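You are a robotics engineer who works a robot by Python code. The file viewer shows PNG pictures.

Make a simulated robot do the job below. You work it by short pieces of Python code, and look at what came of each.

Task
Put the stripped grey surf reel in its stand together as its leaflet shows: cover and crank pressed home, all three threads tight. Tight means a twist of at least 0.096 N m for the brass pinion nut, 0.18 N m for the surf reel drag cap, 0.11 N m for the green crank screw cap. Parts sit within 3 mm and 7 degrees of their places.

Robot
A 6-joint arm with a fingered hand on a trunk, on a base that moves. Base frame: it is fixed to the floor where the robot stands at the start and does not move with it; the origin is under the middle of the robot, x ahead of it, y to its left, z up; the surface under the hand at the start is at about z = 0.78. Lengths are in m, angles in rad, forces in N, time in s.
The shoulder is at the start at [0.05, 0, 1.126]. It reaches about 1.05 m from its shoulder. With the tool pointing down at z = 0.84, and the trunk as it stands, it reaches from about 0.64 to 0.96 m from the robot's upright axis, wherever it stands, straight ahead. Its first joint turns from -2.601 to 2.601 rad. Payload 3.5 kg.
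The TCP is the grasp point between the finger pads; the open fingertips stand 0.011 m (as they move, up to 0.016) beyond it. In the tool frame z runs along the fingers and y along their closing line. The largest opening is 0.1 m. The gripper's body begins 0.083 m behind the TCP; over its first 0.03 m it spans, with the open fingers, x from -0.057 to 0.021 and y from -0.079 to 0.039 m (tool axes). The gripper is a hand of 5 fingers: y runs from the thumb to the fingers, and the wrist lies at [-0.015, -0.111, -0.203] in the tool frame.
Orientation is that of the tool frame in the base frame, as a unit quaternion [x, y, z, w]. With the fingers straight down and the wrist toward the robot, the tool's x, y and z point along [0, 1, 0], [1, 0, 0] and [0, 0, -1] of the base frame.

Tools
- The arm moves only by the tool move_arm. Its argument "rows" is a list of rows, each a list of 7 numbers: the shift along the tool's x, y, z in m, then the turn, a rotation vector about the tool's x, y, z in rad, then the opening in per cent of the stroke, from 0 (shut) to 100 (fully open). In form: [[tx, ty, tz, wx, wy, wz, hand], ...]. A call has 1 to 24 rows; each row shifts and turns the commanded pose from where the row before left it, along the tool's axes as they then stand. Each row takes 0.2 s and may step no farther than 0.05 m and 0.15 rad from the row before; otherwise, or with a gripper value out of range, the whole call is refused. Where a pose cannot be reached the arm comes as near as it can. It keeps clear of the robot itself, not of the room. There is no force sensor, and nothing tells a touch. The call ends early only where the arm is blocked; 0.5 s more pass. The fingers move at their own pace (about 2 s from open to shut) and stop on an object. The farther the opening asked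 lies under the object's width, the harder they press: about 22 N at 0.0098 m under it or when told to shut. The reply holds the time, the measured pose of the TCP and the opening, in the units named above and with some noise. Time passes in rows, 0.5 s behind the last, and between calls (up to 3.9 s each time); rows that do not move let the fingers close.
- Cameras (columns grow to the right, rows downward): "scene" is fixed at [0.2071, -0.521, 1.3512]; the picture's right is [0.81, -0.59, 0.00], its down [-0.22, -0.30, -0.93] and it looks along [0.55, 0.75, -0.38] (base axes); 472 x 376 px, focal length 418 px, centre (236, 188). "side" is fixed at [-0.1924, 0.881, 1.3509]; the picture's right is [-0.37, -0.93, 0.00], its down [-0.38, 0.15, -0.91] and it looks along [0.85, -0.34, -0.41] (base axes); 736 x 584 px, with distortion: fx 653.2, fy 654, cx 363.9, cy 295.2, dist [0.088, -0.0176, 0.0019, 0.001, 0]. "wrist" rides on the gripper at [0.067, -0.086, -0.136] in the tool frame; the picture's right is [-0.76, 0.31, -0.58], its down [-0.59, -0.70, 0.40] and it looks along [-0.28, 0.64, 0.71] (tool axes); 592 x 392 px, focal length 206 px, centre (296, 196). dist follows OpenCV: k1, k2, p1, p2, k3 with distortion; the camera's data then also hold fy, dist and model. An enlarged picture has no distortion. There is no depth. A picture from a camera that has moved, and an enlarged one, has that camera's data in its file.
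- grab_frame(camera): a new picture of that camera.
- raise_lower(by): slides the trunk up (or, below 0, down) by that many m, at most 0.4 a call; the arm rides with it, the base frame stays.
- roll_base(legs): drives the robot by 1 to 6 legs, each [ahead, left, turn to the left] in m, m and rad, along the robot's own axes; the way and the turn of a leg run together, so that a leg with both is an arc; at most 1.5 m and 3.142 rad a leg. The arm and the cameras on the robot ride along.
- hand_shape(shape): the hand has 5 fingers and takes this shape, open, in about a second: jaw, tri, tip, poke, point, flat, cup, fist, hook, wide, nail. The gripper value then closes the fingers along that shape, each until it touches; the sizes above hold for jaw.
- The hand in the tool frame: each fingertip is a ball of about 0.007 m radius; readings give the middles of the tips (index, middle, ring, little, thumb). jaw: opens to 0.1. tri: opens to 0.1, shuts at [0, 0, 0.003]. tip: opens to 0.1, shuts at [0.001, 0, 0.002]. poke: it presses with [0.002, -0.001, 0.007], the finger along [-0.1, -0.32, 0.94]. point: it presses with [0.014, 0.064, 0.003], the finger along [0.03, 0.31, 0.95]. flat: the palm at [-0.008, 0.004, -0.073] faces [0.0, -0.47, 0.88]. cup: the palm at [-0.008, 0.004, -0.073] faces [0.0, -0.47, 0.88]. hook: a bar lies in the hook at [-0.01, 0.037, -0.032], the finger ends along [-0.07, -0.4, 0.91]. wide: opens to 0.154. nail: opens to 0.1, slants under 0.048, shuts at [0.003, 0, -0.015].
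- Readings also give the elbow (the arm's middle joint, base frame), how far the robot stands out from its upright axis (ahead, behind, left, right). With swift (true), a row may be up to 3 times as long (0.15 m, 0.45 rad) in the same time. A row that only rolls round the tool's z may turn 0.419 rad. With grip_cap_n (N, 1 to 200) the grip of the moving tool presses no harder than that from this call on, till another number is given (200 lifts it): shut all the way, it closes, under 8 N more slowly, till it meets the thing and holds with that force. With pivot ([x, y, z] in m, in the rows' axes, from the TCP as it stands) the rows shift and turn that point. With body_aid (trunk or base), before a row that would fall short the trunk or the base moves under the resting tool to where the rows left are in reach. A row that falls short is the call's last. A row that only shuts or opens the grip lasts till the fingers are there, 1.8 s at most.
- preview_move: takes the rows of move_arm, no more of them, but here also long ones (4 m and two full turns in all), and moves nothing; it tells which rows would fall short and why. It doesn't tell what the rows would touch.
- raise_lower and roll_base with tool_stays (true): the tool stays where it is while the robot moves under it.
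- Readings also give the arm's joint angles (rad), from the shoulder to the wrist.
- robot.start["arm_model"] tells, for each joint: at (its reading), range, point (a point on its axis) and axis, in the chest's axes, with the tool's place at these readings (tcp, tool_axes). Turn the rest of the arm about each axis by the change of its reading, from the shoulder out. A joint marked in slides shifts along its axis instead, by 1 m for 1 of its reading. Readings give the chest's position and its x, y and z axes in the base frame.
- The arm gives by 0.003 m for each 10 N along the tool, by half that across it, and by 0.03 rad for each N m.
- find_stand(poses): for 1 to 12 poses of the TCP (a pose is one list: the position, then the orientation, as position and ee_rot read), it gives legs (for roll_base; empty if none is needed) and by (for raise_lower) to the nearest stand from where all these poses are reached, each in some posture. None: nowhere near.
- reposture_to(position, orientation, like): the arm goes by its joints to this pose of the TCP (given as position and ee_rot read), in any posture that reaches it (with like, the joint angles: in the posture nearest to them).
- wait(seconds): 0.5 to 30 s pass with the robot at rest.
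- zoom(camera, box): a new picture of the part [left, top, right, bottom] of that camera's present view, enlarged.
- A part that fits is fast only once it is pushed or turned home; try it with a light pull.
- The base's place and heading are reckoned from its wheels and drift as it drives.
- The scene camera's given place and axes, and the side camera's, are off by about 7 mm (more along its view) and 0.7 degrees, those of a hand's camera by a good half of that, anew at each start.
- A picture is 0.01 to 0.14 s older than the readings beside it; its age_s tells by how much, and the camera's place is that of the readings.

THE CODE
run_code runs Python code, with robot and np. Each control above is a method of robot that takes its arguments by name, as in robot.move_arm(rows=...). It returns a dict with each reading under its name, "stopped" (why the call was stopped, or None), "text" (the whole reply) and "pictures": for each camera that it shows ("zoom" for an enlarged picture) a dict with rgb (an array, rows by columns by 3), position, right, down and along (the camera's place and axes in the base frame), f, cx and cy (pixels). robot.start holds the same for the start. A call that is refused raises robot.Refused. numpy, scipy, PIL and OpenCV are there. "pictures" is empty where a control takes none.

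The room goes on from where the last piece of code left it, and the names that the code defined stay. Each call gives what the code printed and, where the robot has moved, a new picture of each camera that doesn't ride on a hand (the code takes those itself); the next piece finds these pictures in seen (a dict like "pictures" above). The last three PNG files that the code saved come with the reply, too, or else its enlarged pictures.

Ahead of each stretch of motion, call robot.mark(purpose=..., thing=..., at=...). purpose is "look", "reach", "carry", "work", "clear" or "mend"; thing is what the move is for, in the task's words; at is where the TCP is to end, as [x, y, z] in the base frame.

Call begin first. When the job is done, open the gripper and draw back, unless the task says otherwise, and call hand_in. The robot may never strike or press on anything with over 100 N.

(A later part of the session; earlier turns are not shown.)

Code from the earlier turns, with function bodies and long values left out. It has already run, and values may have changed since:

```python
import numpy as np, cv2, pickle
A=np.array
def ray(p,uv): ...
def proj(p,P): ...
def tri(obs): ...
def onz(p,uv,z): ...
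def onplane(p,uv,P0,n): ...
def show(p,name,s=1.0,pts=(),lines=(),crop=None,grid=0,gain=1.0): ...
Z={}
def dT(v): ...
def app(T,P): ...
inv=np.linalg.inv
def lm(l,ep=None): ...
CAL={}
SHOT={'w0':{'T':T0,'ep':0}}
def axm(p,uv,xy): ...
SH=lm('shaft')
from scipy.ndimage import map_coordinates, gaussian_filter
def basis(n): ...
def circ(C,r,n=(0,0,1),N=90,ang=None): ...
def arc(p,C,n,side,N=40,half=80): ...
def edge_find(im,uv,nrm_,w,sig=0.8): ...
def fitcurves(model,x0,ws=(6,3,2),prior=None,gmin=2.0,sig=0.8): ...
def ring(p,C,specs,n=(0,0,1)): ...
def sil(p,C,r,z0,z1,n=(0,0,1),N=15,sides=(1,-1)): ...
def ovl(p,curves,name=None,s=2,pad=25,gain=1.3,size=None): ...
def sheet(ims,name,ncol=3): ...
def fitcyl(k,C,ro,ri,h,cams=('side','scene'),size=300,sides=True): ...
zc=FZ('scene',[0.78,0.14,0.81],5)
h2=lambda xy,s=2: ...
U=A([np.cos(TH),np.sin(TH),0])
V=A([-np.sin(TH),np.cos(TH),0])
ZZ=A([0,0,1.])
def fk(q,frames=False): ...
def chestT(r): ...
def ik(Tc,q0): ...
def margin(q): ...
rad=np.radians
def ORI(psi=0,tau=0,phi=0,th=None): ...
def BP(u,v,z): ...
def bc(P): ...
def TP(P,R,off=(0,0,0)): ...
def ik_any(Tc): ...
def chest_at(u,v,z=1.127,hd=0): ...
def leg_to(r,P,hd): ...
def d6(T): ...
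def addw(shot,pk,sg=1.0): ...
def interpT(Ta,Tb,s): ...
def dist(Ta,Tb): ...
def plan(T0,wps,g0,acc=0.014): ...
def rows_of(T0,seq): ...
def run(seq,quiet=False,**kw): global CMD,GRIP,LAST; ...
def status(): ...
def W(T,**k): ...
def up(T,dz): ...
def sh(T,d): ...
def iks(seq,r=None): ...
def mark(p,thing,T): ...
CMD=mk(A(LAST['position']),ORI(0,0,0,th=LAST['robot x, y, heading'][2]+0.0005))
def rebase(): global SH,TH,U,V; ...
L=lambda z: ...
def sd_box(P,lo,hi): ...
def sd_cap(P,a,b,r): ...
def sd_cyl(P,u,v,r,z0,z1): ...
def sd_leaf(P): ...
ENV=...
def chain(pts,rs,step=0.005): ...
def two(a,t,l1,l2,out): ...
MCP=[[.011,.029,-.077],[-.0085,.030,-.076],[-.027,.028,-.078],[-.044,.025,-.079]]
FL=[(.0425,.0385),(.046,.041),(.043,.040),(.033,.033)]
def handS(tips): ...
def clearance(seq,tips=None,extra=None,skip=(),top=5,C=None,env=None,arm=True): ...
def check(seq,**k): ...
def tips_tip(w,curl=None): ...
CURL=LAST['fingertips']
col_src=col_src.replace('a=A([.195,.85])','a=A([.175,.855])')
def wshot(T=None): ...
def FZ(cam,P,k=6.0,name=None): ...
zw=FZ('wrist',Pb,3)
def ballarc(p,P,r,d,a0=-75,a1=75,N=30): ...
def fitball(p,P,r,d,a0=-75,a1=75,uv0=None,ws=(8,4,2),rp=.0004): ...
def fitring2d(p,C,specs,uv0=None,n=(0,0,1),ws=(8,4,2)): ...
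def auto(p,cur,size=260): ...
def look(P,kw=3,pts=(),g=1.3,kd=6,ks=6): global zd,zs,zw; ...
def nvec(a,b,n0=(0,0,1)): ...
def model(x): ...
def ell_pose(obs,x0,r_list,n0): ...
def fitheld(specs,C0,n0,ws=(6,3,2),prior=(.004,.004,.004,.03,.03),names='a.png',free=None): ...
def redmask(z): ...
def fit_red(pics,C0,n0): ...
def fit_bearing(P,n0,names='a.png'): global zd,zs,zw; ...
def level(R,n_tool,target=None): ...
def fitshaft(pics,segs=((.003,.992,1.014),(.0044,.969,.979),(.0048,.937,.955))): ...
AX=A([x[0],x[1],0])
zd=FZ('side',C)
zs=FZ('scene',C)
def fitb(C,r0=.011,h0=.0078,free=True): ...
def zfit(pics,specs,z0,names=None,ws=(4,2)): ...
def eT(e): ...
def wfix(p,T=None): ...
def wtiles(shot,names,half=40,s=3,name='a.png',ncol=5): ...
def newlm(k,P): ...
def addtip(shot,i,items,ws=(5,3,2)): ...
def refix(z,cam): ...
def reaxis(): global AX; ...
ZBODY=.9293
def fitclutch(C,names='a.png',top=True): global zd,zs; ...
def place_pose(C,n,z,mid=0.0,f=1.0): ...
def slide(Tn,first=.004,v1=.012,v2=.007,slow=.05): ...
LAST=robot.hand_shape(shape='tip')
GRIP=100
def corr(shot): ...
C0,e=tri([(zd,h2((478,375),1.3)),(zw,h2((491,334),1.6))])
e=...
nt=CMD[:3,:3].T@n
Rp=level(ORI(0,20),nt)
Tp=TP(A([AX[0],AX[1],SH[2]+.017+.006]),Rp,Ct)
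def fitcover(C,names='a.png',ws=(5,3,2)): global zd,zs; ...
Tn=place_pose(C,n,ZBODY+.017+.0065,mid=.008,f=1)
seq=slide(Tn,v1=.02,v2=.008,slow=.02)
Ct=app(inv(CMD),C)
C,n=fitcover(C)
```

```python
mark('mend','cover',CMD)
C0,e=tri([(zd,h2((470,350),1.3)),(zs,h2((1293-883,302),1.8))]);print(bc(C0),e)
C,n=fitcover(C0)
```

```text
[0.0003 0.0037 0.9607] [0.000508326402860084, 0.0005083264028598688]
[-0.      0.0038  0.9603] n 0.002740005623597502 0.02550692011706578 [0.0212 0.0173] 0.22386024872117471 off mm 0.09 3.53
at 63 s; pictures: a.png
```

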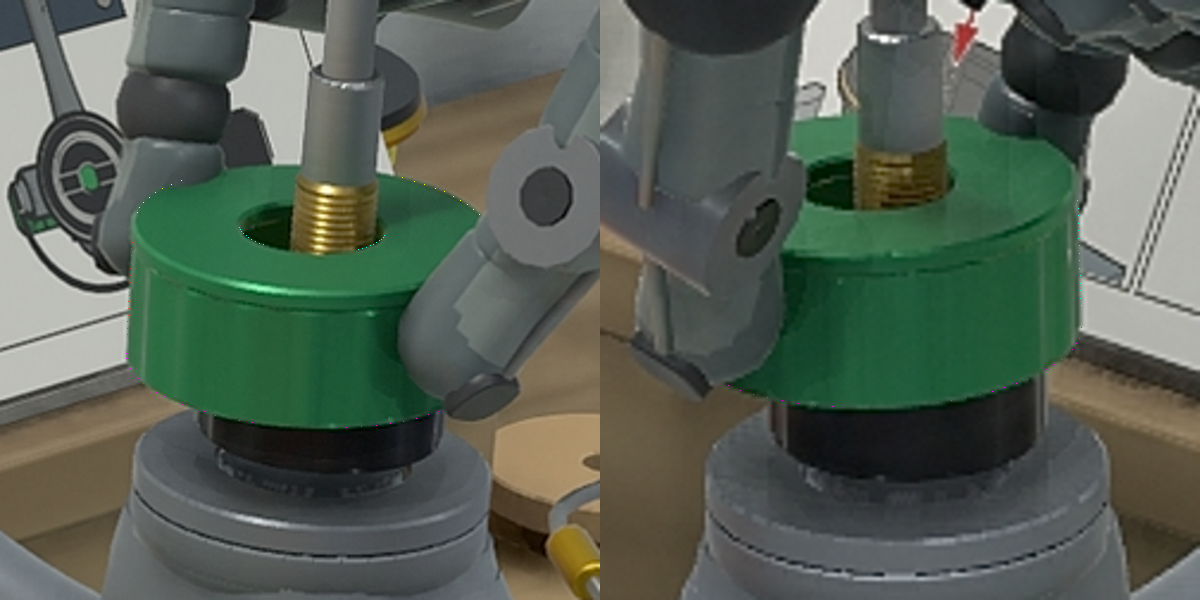

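```python
run([(up(CMD,d),0) for d in (.004,.008,.009,.009)],grip_cap_n=10)
def greenC(z,P):
    a=z['rgb'].astype(int);m=(a[...,1]>a[...,0]*1.35)&(a[...,1]>a[...,2]*1.15)&(a[...,1]>25);return m
def fitcover2(C):
    best=None
    global zd,zs
    zd=FZ('side',C);zs=FZ('scene',C)
    G=[gaussian_filter(greenC(z,C).astype(float),1) for z in (zd,zs)]
    for dv in np.arange(-.005,.0051,.001):
      for du in np.arange(-.003,.0031,.001):
        for dz in np.arange(-.006,.0061,.001):
            c=C+V*dv+U*du+ZZ*dz;s=0
            for z,g,sd,rg in((zd,G[0],-1,(-88,40)),(zs,G[1],1,(-40,88))):
                for rr,hh,sg in((.0202,.0162,1),(.022,.018,-1)):
                    P=np.concatenate([ring(z,c,[(rr,-hh,[rg])])[0][1],sil(z,c,rr,-.003,-.015,sides=(sd,))[0][1]]);uv=proj(z,P);s+=sg*map_coordinates(g,[uv[:,1],uv[:,0]],order=1).mean()
            if best is None or s>best[0]: best=(s,c)
    print('coarse',best[0],bc(best[1]));return fitcover(best[1],ws=(3,2))
C,n=fitcover2(C+ZZ*.001-V*.002)
```

```text
t 64.0 bench [0.0016 0.0009 0.9612] err mm [-1.2  0.9  2.8] rot [ 0.0012  0.002  -0.0066] w 0.0345 chest z 1.1252
   tips [[-0.0002, 0.0227, 0.004], [-0.0074, -0.0154, -0.0479], [-0.0227, -0.0195, -0.0547], [-0.0316, -0.0165, -0.0628], [0.0042, -0.0279, 0.0028]] q [0.333, 1.611, 0.0, 0.073, 0.52, -1.105, -0.323]
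coarse 1.8504826185680228 [-0.      0.0018  0.9633]
[0.0004 0.002  0.9631] n 0.04177420106623175 -0.03148278404914629 [0.0213 0.0173] 0.20818775271889742 off mm 0.15 2.26
at 64 s; pictures: scene, side, a.png
```

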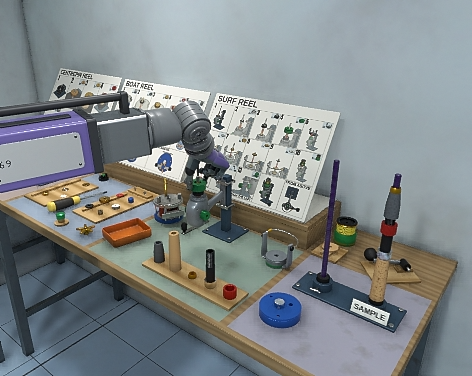

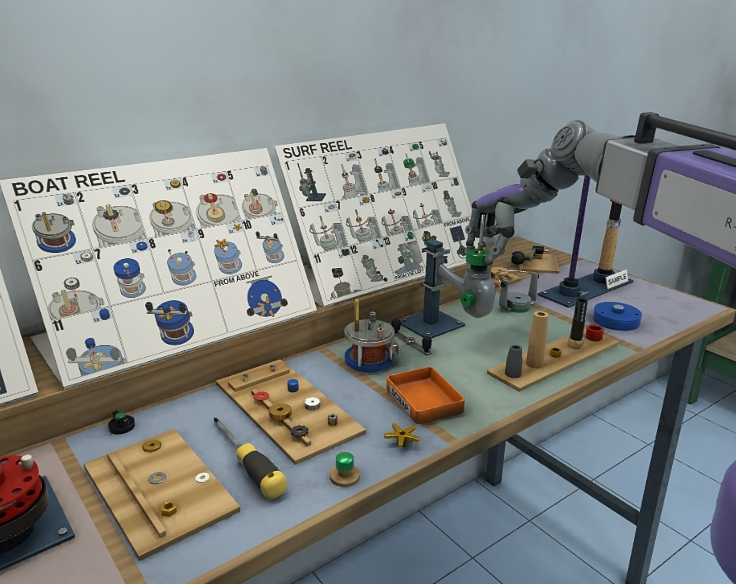

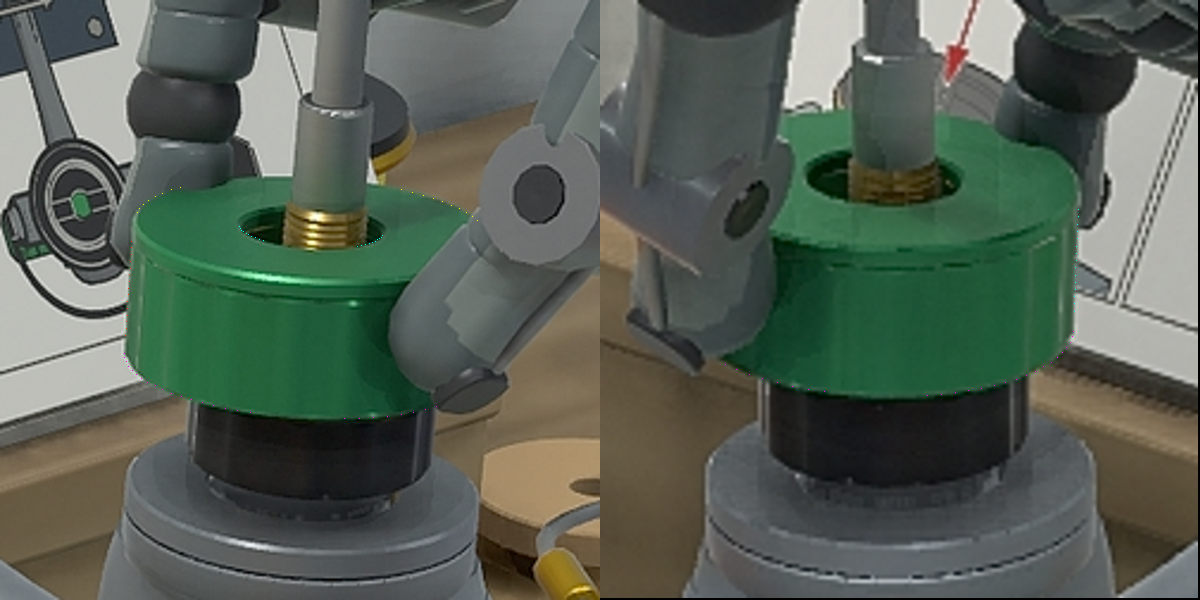

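```python
mark('carry','cover',BP(0,0,.94))
Tn=place_pose(C,n,.955,mid=.016,f=.9);Ct=app(inv(CMD),C)
dz=CMD[2,3]-Tn[2,3];seq=[(up(Tn,dz*f),0) for f in (1,1,.75,.45,.15,0)];run(seq)
C=app(CMD,Ct);print(bc(C));C,n=fitcover2(C+ZZ*.001)
```

```text
t 65.6 bench [ 0.0019 -0.0019  0.9531] err mm [-0.4  0.5  2.7] rot [-0.0002  0.0038 -0.0046] w 0.0352 chest z 1.1252
   tips [[-0.0002, 0.0227, 0.004], [-0.0074, -0.0154, -0.0479], [-0.0227, -0.0195, -0.0547], [-0.0316, -0.0165, -0.0628], [0.0, -0.0291, 0.0029]] q [0.332, 1.595, 0.0, 0.066, 0.518, -1.056, -0.353]
[-0.0001 -0.      0.955 ]
coarse 1.961535755751749 [-0.0001 -0.001   0.955 ]
[ 0.     -0.0012  0.9554] n -0.014530934726802901 0.015582409352186506 [0.0212 0.0172] 0.18642254682715814 off mm 0.24 -1.4
at 66 s; pictures: scene, side, a.png
```

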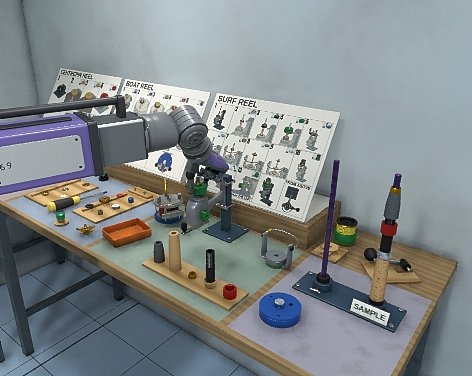

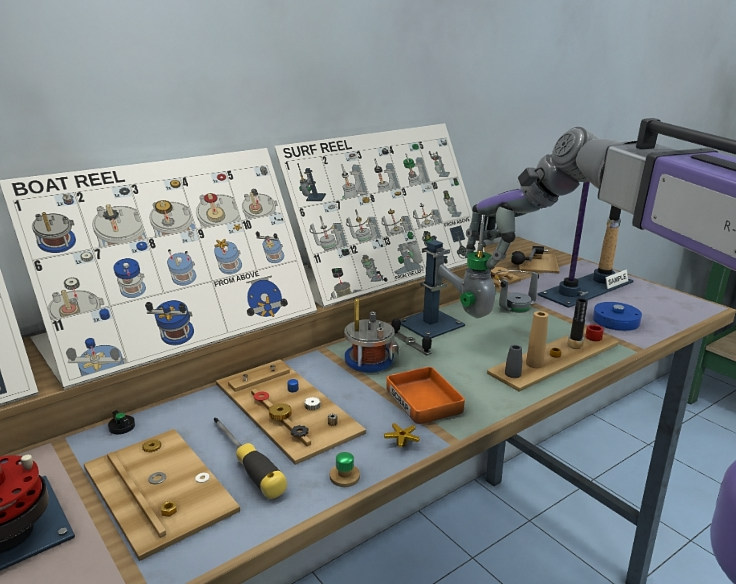

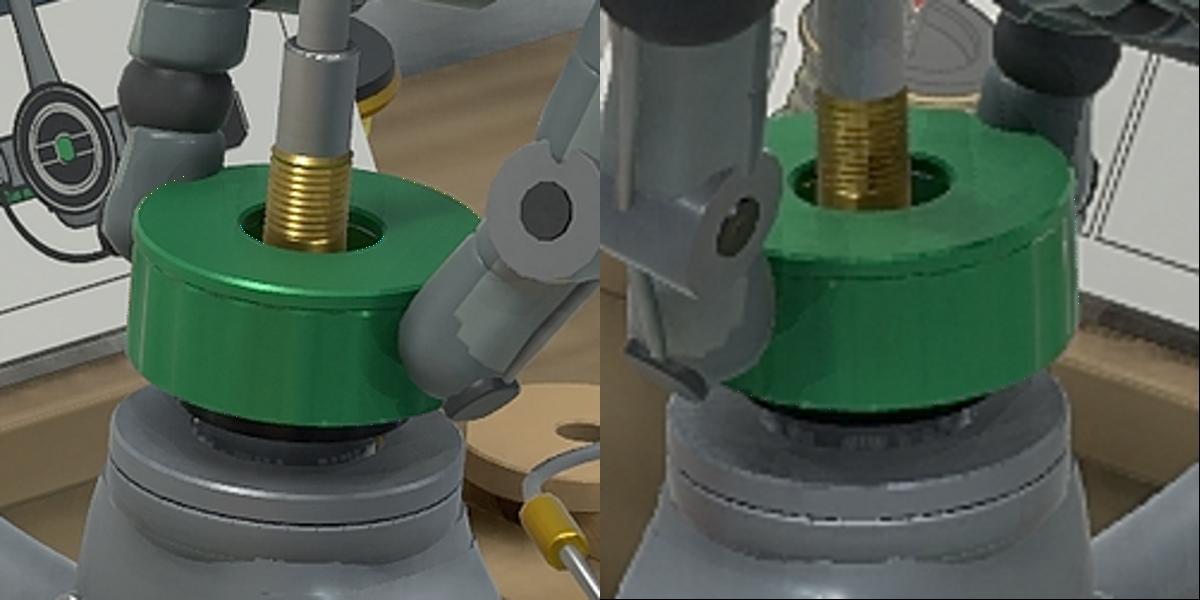

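```python
Tn=place_pose(C,n,ZBODY+.017,mid=.004,f=.6);Tn=sh(Tn,-V*.0003);Ct=app(inv(CMD),C)
dz=CMD[2,3]-Tn[2,3];seq=[(up(Tn,d),0) for d in (dz,dz*.8,dz*.5,dz*.25,0,-.002,-.003)];run(seq)
C=app(CMD,Ct);print(bc(C));C,n=fitcover2(C+ZZ*.004)
```

```text
t 67.2 bench [ 0.001  -0.0008  0.9426] err mm [-1.2  0.3  4.3] rot [-0.0025  0.0024 -0.006 ] w 0.0359 chest z 1.1253
   tips [[0.001, 0.0225, 0.0046], [-0.0074, -0.0154, -0.0479], [-0.0227, -0.0195, -0.0547], [-0.0316, -0.0165, -0.0628], [0.0005, -0.0282, 0.0016]] q [0.33, 1.576, 0.0, 0.068, 0.527, -1.047, -0.36]
[-0.0001 -0.0002  0.9433]
coarse 1.9319327110609015 [-0.0001 -0.0002  0.9463]
[ 0.0001 -0.0002  0.9466] n -0.0035123624422704483 0.005616215276583392 [0.0211 0.0174] 0.2570936338152282 off mm 0.25 -0.29
at 67 s; pictures: scene, side, a.png
```

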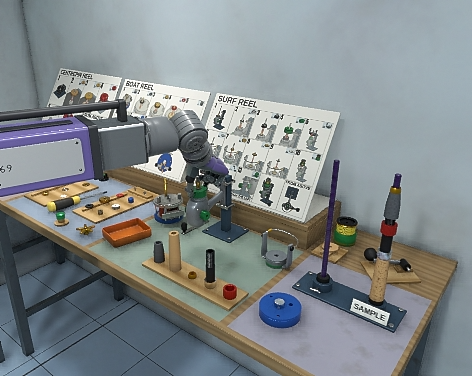

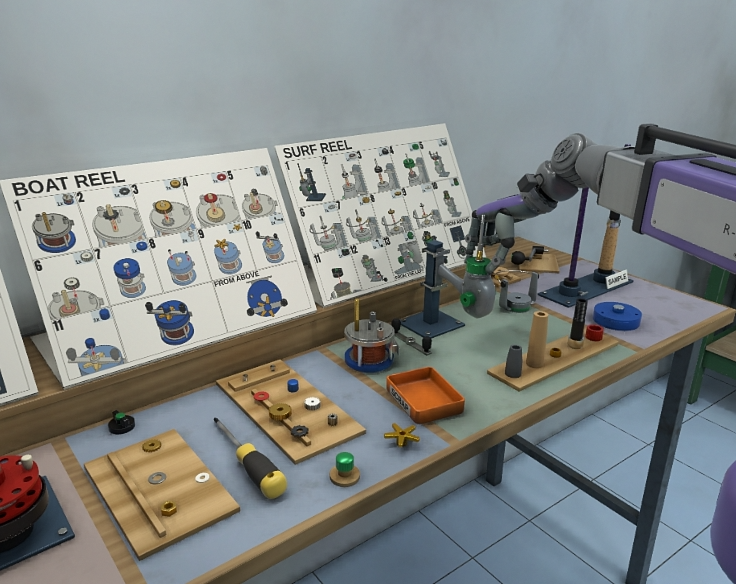

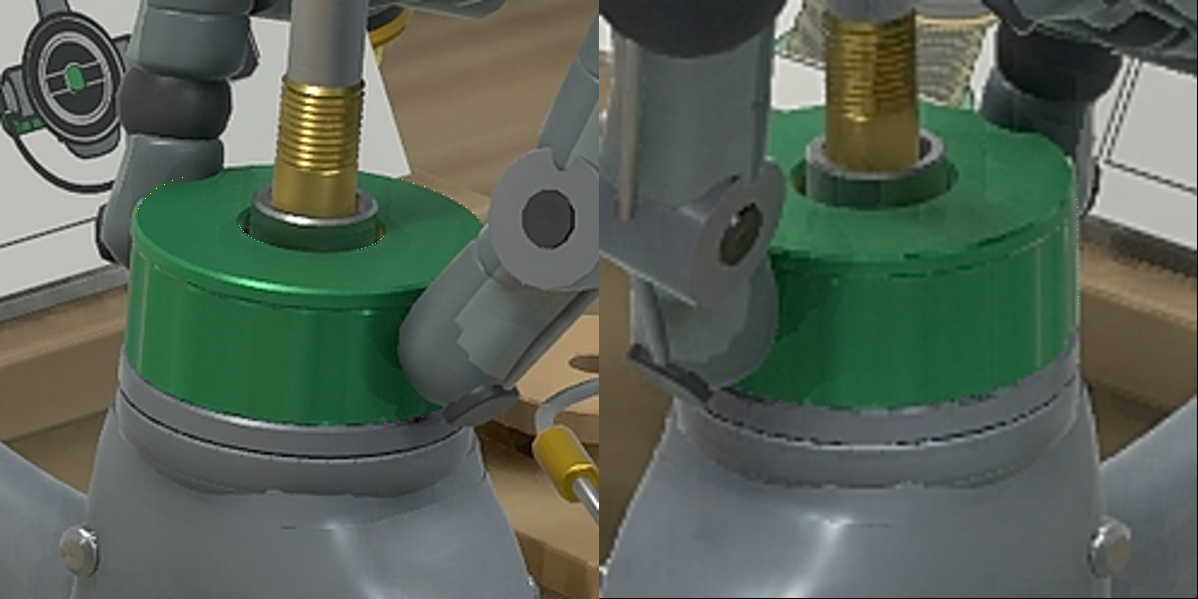

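```python
mark('work','cover',up(Tn,-.008))
run([(up(Tn,d),0) for d in (-.003,-.005,-.007,-.008,-.008)],grip_cap_n=20)
C,n=fitcover(C,ws=(3,2),names='b.png')
run([(up(Tn,d),0) for d in (-.004,0,0,.001,.002,.003,.004)],grip_cap_n=4)
C,n=fitcover2(C+ZZ*.002)
```

```text
t 68.7 bench [0.0009 0.0021 0.9404] err mm [-2.   3.   7.1] rot [-0.0042  0.0053  0.0018] w 0.0331 chest z 1.1262
   tips [[0.0047, 0.0216, 0.0043], [-0.0074, -0.0154, -0.0479], [-0.0227, -0.0195, -0.0547], [-0.0316, -0.0165, -0.0628], [0.0007, -0.0281, 0.002]] q [0.33, 1.573, 0.0, 0.07, 0.529, -1.049, -0.367]
[ 0.0002 -0.0001  0.9466] n -0.015488005879658763 0.005972080987912842 [0.0211 0.0172] 0.21934494745336489 off mm 0.46 -0.19
t 70.4 bench [0.001  0.001  0.9453] err mm [-1.7  2.   0. ] rot [-0.0041  0.0032 -0.003 ] w 0.0311 chest z 1.1253
   tips [[-0.0001, 0.0229, 0.0037], [-0.0082, -0.0149, -0.0463], [-0.0231, -0.0188, -0.0531], [-0.0324, -0.0172, -0.0601], [0.0037, -0.0287, 0.0029]] q [0.328, 1.581, 0.0, 0.066, 0.524, -1.052, -0.354]
coarse 1.891765668313679 [ 0.0002 -0.0001  0.9466]
[-0.0003  0.0002  0.9467] n 0.008523520535113568 -0.007789477700046837 [0.0215 0.0172] 0.2688671247717957 off mm -0.29 0.26
at 70 s; pictures: scene, side, b.png, a.png
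```

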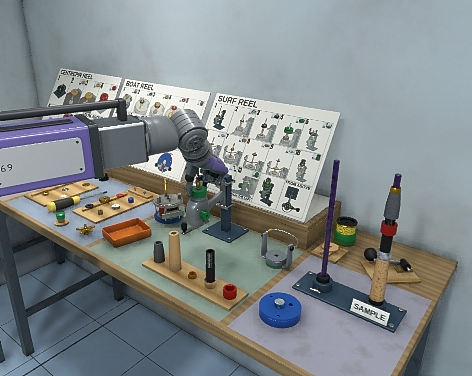

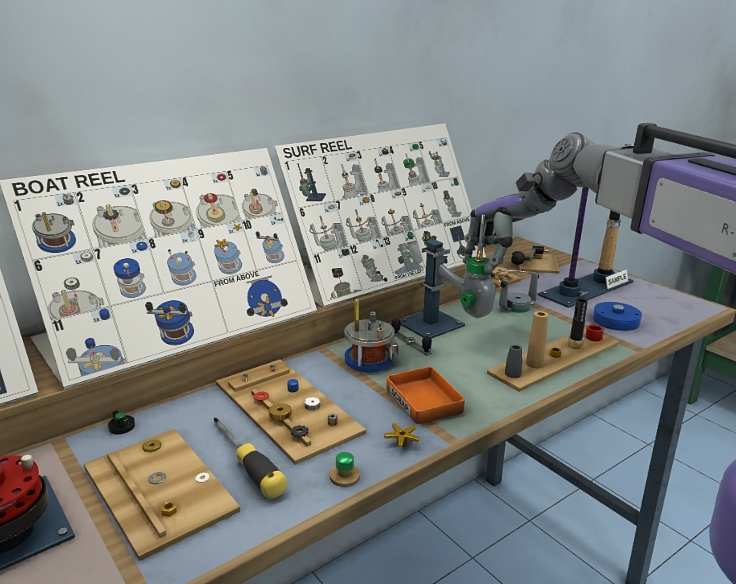

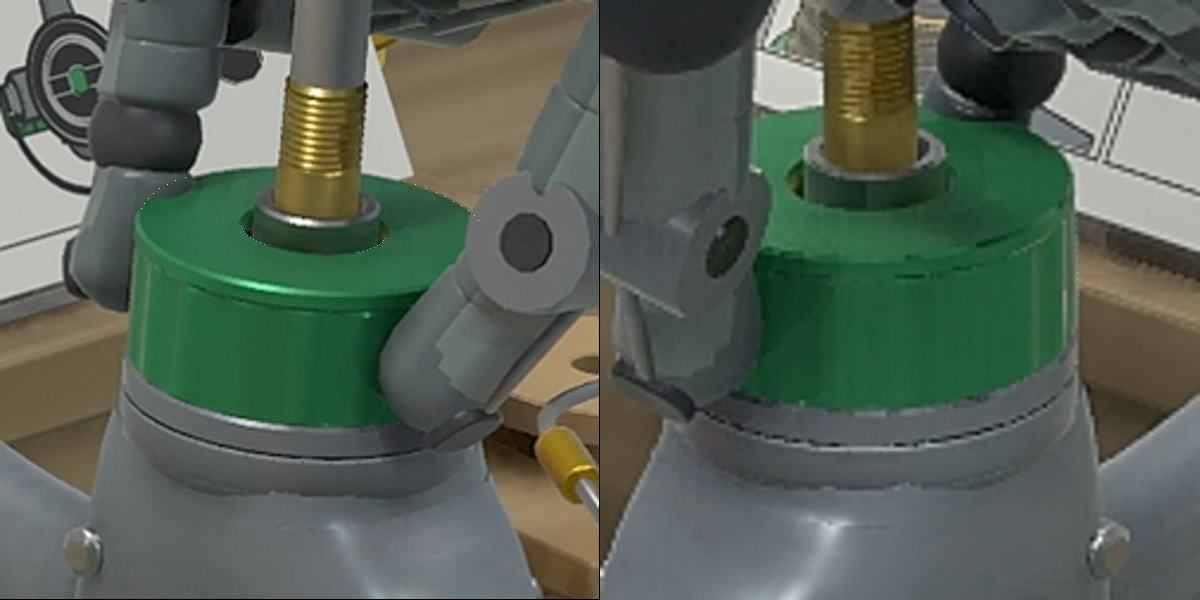

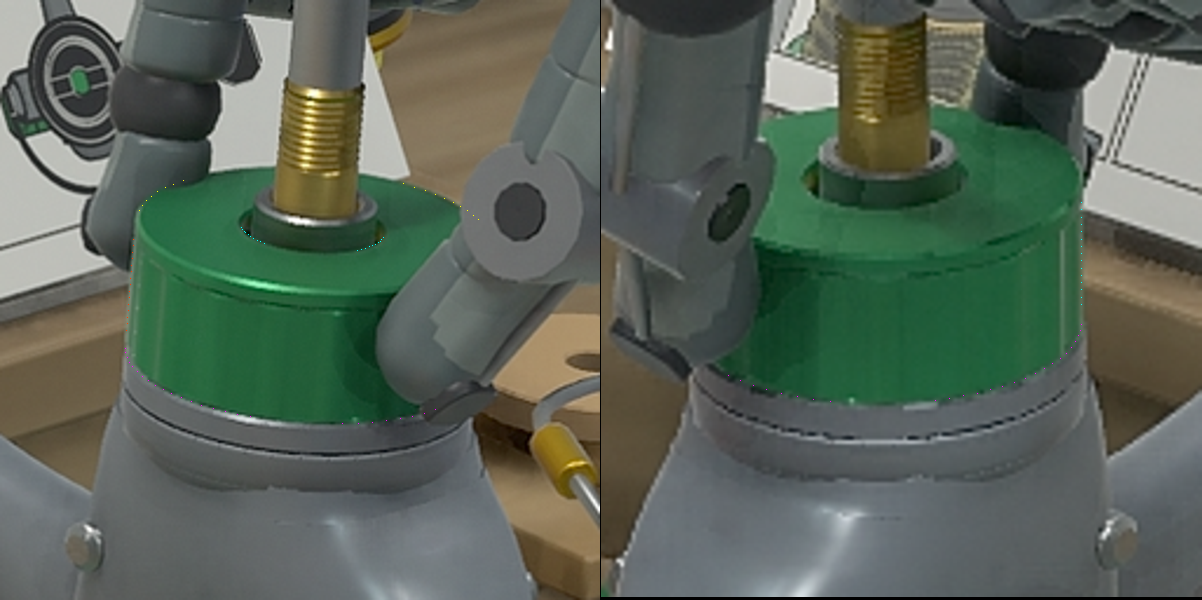

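```python
P=app(CMD,[-.015,0,-.04]);Z['d_h2']=zd=FZ('side',P);Z['s_h2']=zs=FZ('scene',P);Th2=CMD.copy();ft2=A(LAST['fingertips'])
S=handS(ft2);pp=[app(CMD,two(MCP[i],ft2[i],*FL[i],[0,1,.3])) for i in range(4)]+[app(CMD,m) for m in MCP]+list(app(CMD,ft2))
show(zd,'a.png',1.6,pts=[proj(zd,p) for p in pp],gain=1.6);show(zs,'b.png',2.5,pts=[proj(zs,p) for p in pp],gain=1.6)
print(app(inv(CMD),A(pp[:4])))
z=FZ('wrist',lm('rotor')+ZZ*.03,3);show(z,'c.png',1.6)
```

```text
[[ 0.0052  0.0265 -0.035 ]
 [-0.0082  0.023  -0.0305]
 [-0.0225  0.0176 -0.0365]
 [-0.0322  0.0143 -0.0501]]
at 70 s; pictures: a.png, b.png, c.png
```

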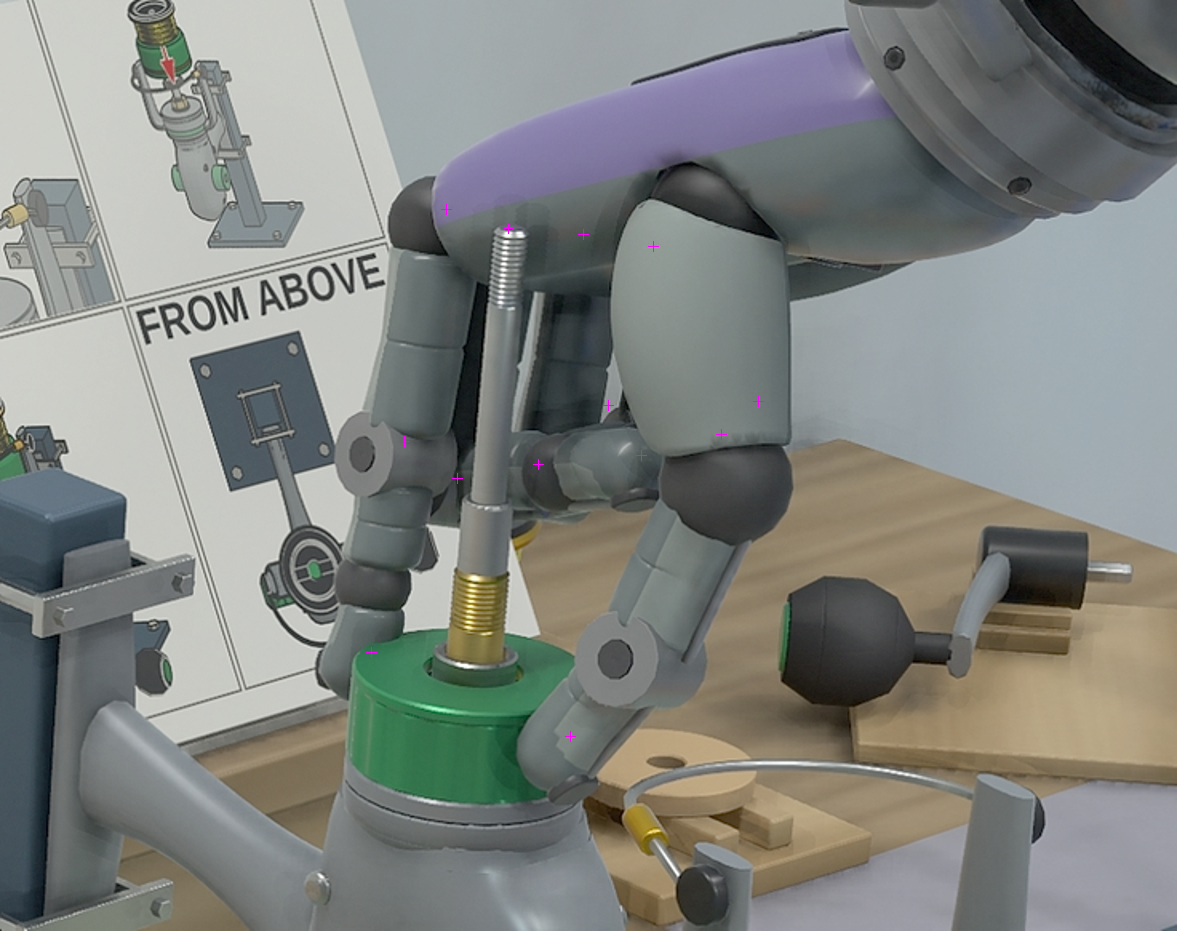

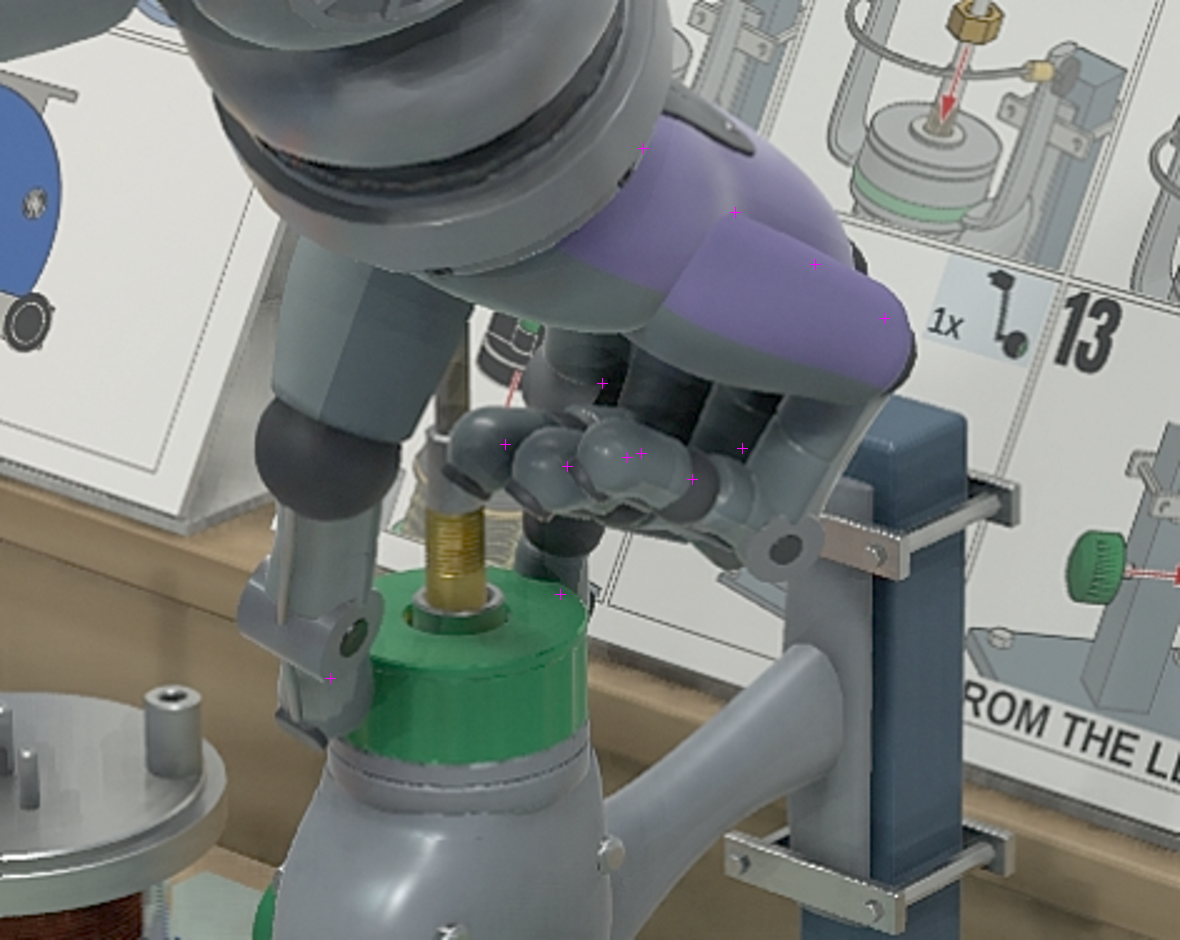

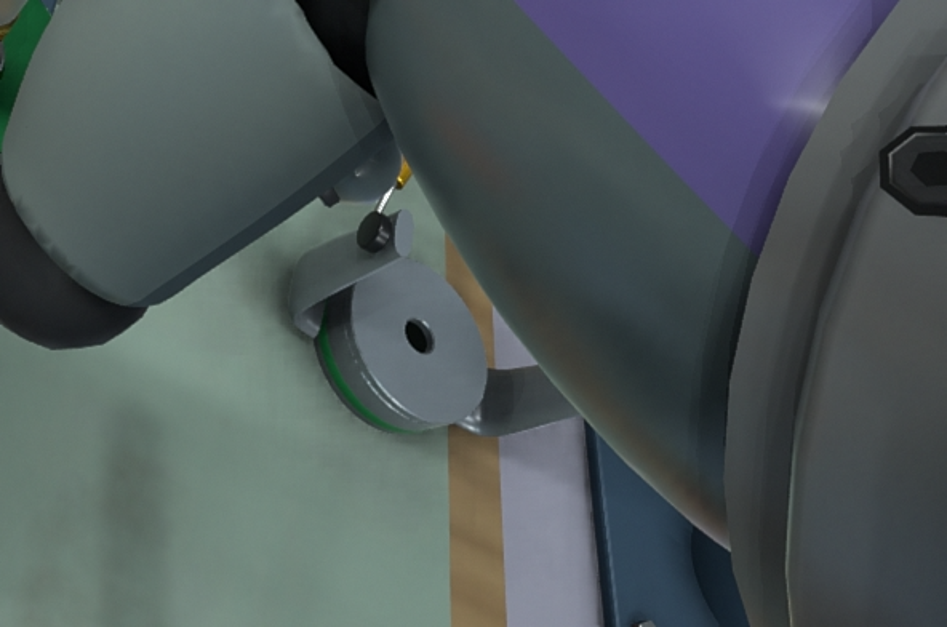

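```python
def ontool(z,uv,T,x): return app(inv(T),onplane(z,uv,app(T,[x,0,0]),T[:3,0]))
zt=refix(Z['s_tip'],'scene');Tt=SHOT['w1']['T']
print('open: little PIP',ontool(zt,h2((606,397)),Tt,-.050),'ring PIP',ontool(zt,h2((587,430)),Tt,-.035),'little MCP',ontool(zt,h2((620,270)),Tt,-.046))
zt=refix(Z['d_tip'],'side');print('open: middle PIP',ontool(zt,h2((373,493),1.4),Tt,-.0005),'index PIP',ontool(zt,h2((274,463),1.4),Tt,.0135),'iMCP',ontool(zt,h2((345,242),1.4),Tt,.010))
Ta=up(Th2,-.0015)
print('shut: little PIP',ontool(zs,h2((786,549),2.5),Ta,-.050),'iPIP',ontool(zd,h2((362,455),1.6),Ta,.0135),'iMCP',ontool(zd,h2((432,215),1.6),Ta,.010))
for n_,a,b in(('thMCP',(727,487),(326,455)),('thIP',(645,660),(310,615))):
    P,e=tri([(zd,h2(a,1.6)),(zs,h2(b,2.5))]);print(n_,app(inv(Ta),P),e)
# rotor outline
zr1=refix(zc,'scene');zr2=Z['w_rotor'];Tw0=inv(eT(CAL['ep',1]))@SHOT['w0']['T']@dT(CAL['sh','w0']);zr2=wfix(zr2,Tw0);Pr=lm('rotor')
RO={}
for n_,a,b in [('armL',(497,135),(374,185)),('armR',(750,252),(817,364)),('roller',(546,104),(439,97)),('knobR',(766,288),(845,386))]:
    P,e=tri([(zr1,h2(a)),(zr2,h2(b))]);RO[n_]=P-Pr;print(n_,bc(P)-bc(Pr),np.round(e,4))
d=RO['armL']-RO['armR'];aR=np.arctan2(d@V,d@U);print('arm line deg',np.degrees(aR),np.linalg.norm(d))
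bw=[(372,157),(410,115),(470,78),(600,59),(720,82),(820,130),(880,195),(900,265),(885,325),(865,360)]
bs=[(570,97),(640,105),(720,130),(790,175),(822,225),(812,260),(790,278)]
for uv in bw:
    o,dd=ray(zr2,h2(uv));best=min(((np.min(np.linalg.norm(np.concatenate([np.linspace(bs[i],bs[i+1],30) for i in range(len(bs)-1)])/2-proj(zr1,onz(zr2,h2(uv),zz_)),axis=1)),zz_) for zz_ in np.arange(.83,.865,.0005)))
    P=onz(zr2,h2(uv),best[1])-Pr;print(uv,round(best[0],1),'r',round(np.hypot(P@U,P@V),4),'ang',round(np.degrees(np.arctan2(P@V,P@U)),0),'h',round(P[2],4))
```

```text
open: little PIP [-0.05    0.0161 -0.043 ] ring PIP [-0.035   0.0263 -0.0319] little MCP [-0.046   0.0272 -0.0776]
open: middle PIP [-0.0005  0.0296 -0.0304] index PIP [ 0.0135  0.0428 -0.0355] iMCP [ 0.01    0.0291 -0.076 ]
shut: little PIP [-0.05    0.0057 -0.0469] iPIP [ 0.0135  0.0285 -0.0323] iMCP [ 0.01    0.033  -0.0765]
thMCP [ 0.0043 -0.0438 -0.049 ] [0.00025504432799842866, 0.0002550443279982843]
thIP [ 0.0038 -0.0386 -0.0159] [0.0001927368999913002, 0.00019273689999130817]
armL [0.005  0.039  0.0455] [0.0001 0.0001]
armR [-0.0048 -0.0393  0.0457] [0. 0.]
roller [0.0257 0.0385 0.0457] [0.0002 0.0002]
knobR [-0.0053 -0.0447  0.0381] [0.0002 0.0002]
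arm line deg 82.83205989423826 0.07898182071641525
(372, 157) 33.8 r 0.0389 ang 81.0 h 0.0578
(410, 115) 21.7 r 0.0431 ang 65.0 h 0.0518
(470, 78) 3.0 r 0.0477 ang 49.0 h 0.0463
(600, 59) 0.5 r 0.0497 ang 25.0 h 0.0428
(720, 82) 0.2 r 0.0492 ang 2.0 h 0.0413
(820, 130) 0.3 r 0.0508 ang -20.0 h 0.0373
(880, 195) 0.2 r 0.0511 ang -40.0 h 0.0338
(900, 265) 0.1 r 0.0488 ang -63.0 h 0.0413
(885, 325) 0.2 r 0.047 ang -77.0 h 0.0368
(865, 360) 2.8 r 0.0458 ang -88.0 h 0.0378
at 70 s; pictures: none, as the robot has not moved
```

```python
col_src=col_src.replace("MCP=[[.011,.029,-.077],[-.0085,.030,-.076],[-.027,.028,-.078],[-.044,.025,-.079]];FL=[(.0425,.0385),(.046,.041),(.043,.040),(.033,.033)]",
"MCP=[[.010,.031,-.076],[-.0085,.032,-.076],[-.027,.030,-.076],[-.044,.027,-.0776]];FL=[(.0435,.037),(.046,.041),(.0445,.043),(.0365,.033)]")
col_src=col_src.replace("p=two(MCP[i],tips[i],*FL[i],[0,1,0.3]);S[n]=chain([MCP[i],p,tips[i]],[.009,.009,.0072])","d=A(tips[i])-A(MCP[i]);p=two(MCP[i],tips[i],*FL[i],[0,d[2],-d[1]]);S[n]=chain([MCP[i],p,tips[i]],[.0085,.008,.007],.003)")
col_src=col_src.replace("ip=t+A([0,-.003-0.011*np.clip((0.057+t[1])/0.05,0,1),-.02]);m=two(b,ip,.044,.036,[0,-1,0])","sl=np.radians(83) if t[2]<-.008 else np.radians(np.interp(-t[1],[.008,.028,.057],[36,28,4]));ip=t+.0222*A([0,-np.sin(sl),-np.cos(sl)]);m=two(b,ip,.0435,.0345,[0,-1,0])")
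col_src=col_src.replace("+chain([m,ip,t],[.0095,.0095,.0075])","+chain([m,ip,t],[.009,.0085,.0075],.003)")
E0=dict(ENV);exec(col_src);ENV.update(E0)
for t in (ft2,CURL): print([two(MCP[i],t[i],*FL[i],[0,(A(t[i])-MCP[i])[2],-(A(t[i])-MCP[i])[1]]).round(4) for i in range(4)])
def rotorS(ang):
    """spheres of the rotor, from the middle of its hub's top; ang is the way its bail points"""
    S=[];e=lambda a,r,h:[r*np.cos(rad(a+ang)),r*np.sin(rad(a+ang)),h]
    for sg in(1,-1):
        for o in(-.0045,0,.0045): S+=chain([A(e(sg*90,.0395,-.012))+A(e(0,o*1.2,0)),A(e(sg*90,.0395,.0426))+A(e(0,o*.9,0))],[.0035,.003],.003)
        S+=[[*e(sg*90,.042,.038),.005]]
    S+=chain([e(a,.0485,.040) for a in range(-85,86,10)],[.0013]*18,.002)+chain([e(50,.047,.0457),e(63,.046,.0457)],[.003,.003],.002)
    return A(S)
def rotor_env(c,ang,hub=True):
    S=rotorS(ang);S[:,:3]+=c
    def f(P):
        d=(np.linalg.norm(P[:,None,:]-S[None,:,:3],axis=-1)-S[None,:,3]).min(1)
        return np.minimum(d,sd_cyl(P,c[0],c[1],.0255,c[2]-.0225,c[2])) if hub else d
    return f
ENV['rotor']=rotor_env(bc(Pr),-7.2)
ENV['shaft']=lambda P:np.minimum(np.minimum(sd_cyl(P,0,0,.003,.9,1.0295),sd_cyl(P,0,0,.0049,.9,.98)),sd_cyl(P,0,0,.0212,.9,.9465))
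Pk=Pr+ZZ*.038
for tau in(5,):
  for phi in(0,):
    Tg=TP(Pk,ORI(-97.2,tau,phi),(0.0003,-.0007,0.002));print(tau,phi);check([(Tg,0)],tips=CURL,top=7)
    for psi,z in((70,1.096),(80,1.096),(90,1.096),(80,1.02),(90,.993)):
        Tp=TP(BP(0,0,z),ORI(psi,tau,phi),(0.0003,-.0007,0.002));print(psi,z,ik_any(inv(chestT(LAST))@Tp).round(2),clearance([(Tp,0)],tips=CURL,top=3))
```

```text
[array([ 0.0046,  0.0273, -0.033 ]), array([-0.0083,  0.0231, -0.0309]), array([-0.025 ,  0.0191, -0.0329]), array([-0.0376,  0.0117, -0.0451])]
[array([ 0.005 ,  0.0479, -0.0362]), array([-0.0088,  0.0301, -0.03  ]), array([-0.0259,  0.0244, -0.0319]), array([-0.0376,  0.0168, -0.0431])]
5 0
1 rows; margin 0.53 dq max  end q [ 0.27  1.45  0.    0.23 -0.65 -1.33  1.58]
  clear [('index', 'rotor', -0.2, 0), ('thumb', 'rotor', 0.8, 0), ('middle', 'rotor', 18.0, 0), ('arm', 'shaft', 18.5, 0), ('ring', 'rotor', 28.4, 0), ('wrist', 'shaft', 40.2, 0), ('little', 'rotor', 46.3, 0)]
70 1.096 [ 0.33  1.83  0.    0.2   0.67 -1.83 -1.34] [('thumb', 'shaft', 76.8, 0), ('index', 'shaft', 79.4, 0), ('middle', 'shaft', 92.2, 0)]
80 1.096 [ 0.32  1.82  0.    0.22  0.67 -1.93 -1.48] [('thumb', 'shaft', 76.8, 0), ('index', 'shaft', 79.4, 0), ('middle', 'shaft', 92.2, 0)]
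90 1.096 [ 0.31  1.81  0.    0.24  0.66 -2.02 -1.61] [('thumb', 'shaft', 76.8, 0), ('index', 'shaft', 79.4, 0), ('middle', 'shaft', 92.2, 0)]
80 1.02 [ 0.32  1.71  0.    0.21  0.65 -1.84 -1.55] [('middle', 'shaft', 17.9, 0), ('ring', 'shaft', 29.7, 0), ('little', 'shaft', 42.7, 0)]
90 0.993 [ 0.31  1.67  0.    0.22  0.63 -1.9  -1.71] [('middle', 'shaft', 2.1, 0), ('ring', 'shaft', 18.5, 0), ('little', 'shaft', 29.3, 0)]
at 70 s; pictures: none, as the robot has not moved
```

```python
Tg=TP(Pk,ORI(-97.2,5,1.5),(0.0003,-.0009,0.0018))
T_a=up(CMD,-.003)
w=[W(sh(T_a,-V*.05+ZZ*.03),v=.02,b=.04,g=100),W(TP(BP(.035,-.15,1.0),ORI(-55,10)),b=.07),W(up(Tg,.07),b=.05),W(up(Tg,.022),v=.02)]
seq=plan(T_a,w,60,acc=.012);check(seq[1:],tips=CURL,top=7)
print(clearance(seq[:3],tips=tips_tip(.056),top=4))
```

```text
17 rows; margin 0.4 dq max [0.03 0.04 0.   0.02 0.13 0.06 0.17] end q [ 0.27  1.49  0.    0.22 -0.62 -1.35  1.55]
  clear [('thumb', 'rotor', 13.2, 16), ('index', 'rotor', 13.8, 16), ('index', 'post', 27.3, 0), ('arm', 'shaft', 31.3, 16), ('thumb', 'shaft', 33.1, 0), ('palm', 'shaft', 34.0, 0), ('middle', 'shaft', 34.6, 0)]
[('thumb', 'shaft', 6.0, 0), ('index', 'shaft', 9.4, 0), ('thumb', 'body', 12.1, 0), ('palm', 'shaft', 15.0, 0)]
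at 70 s; pictures: none, as the robot has not moved
```

```python
mark('clear','cover',sh(T_a,-V*.05+ZZ*.03));run([(T_a,0),(T_a,60)],quiet=True,grip_cap_n=7)
mark('reach','rotor',Tg);run(seq)
tp=app(CMD,A(LAST['fingertips']));look(Pk+ZZ*.005,kw=2,pts=[Pr,Pr+RO['armL'],Pr+RO['armR'],tp[0],tp[4]])
```

```text
t 76.3 bench [ 0.0597 -0.1984  0.8651] err mm [-2.6 -1.3  1.2] rot [ 0.0013  0.0011 -0.0024] w 0.0998 chest z 1.1253
   tips [[-0.0002, 0.055, -0.0009], [-0.0088, -0.0124, -0.0312], [-0.0229, -0.017, -0.041], [-0.0332, -0.0161, -0.049], [-0.0001, -0.0588, 0.0032]] q [0.272, 1.492, 0.0, 0.222, -0.618, -1.351, 1.55]
at 76 s; pictures: scene, side, a.png, b.png, c.png
```

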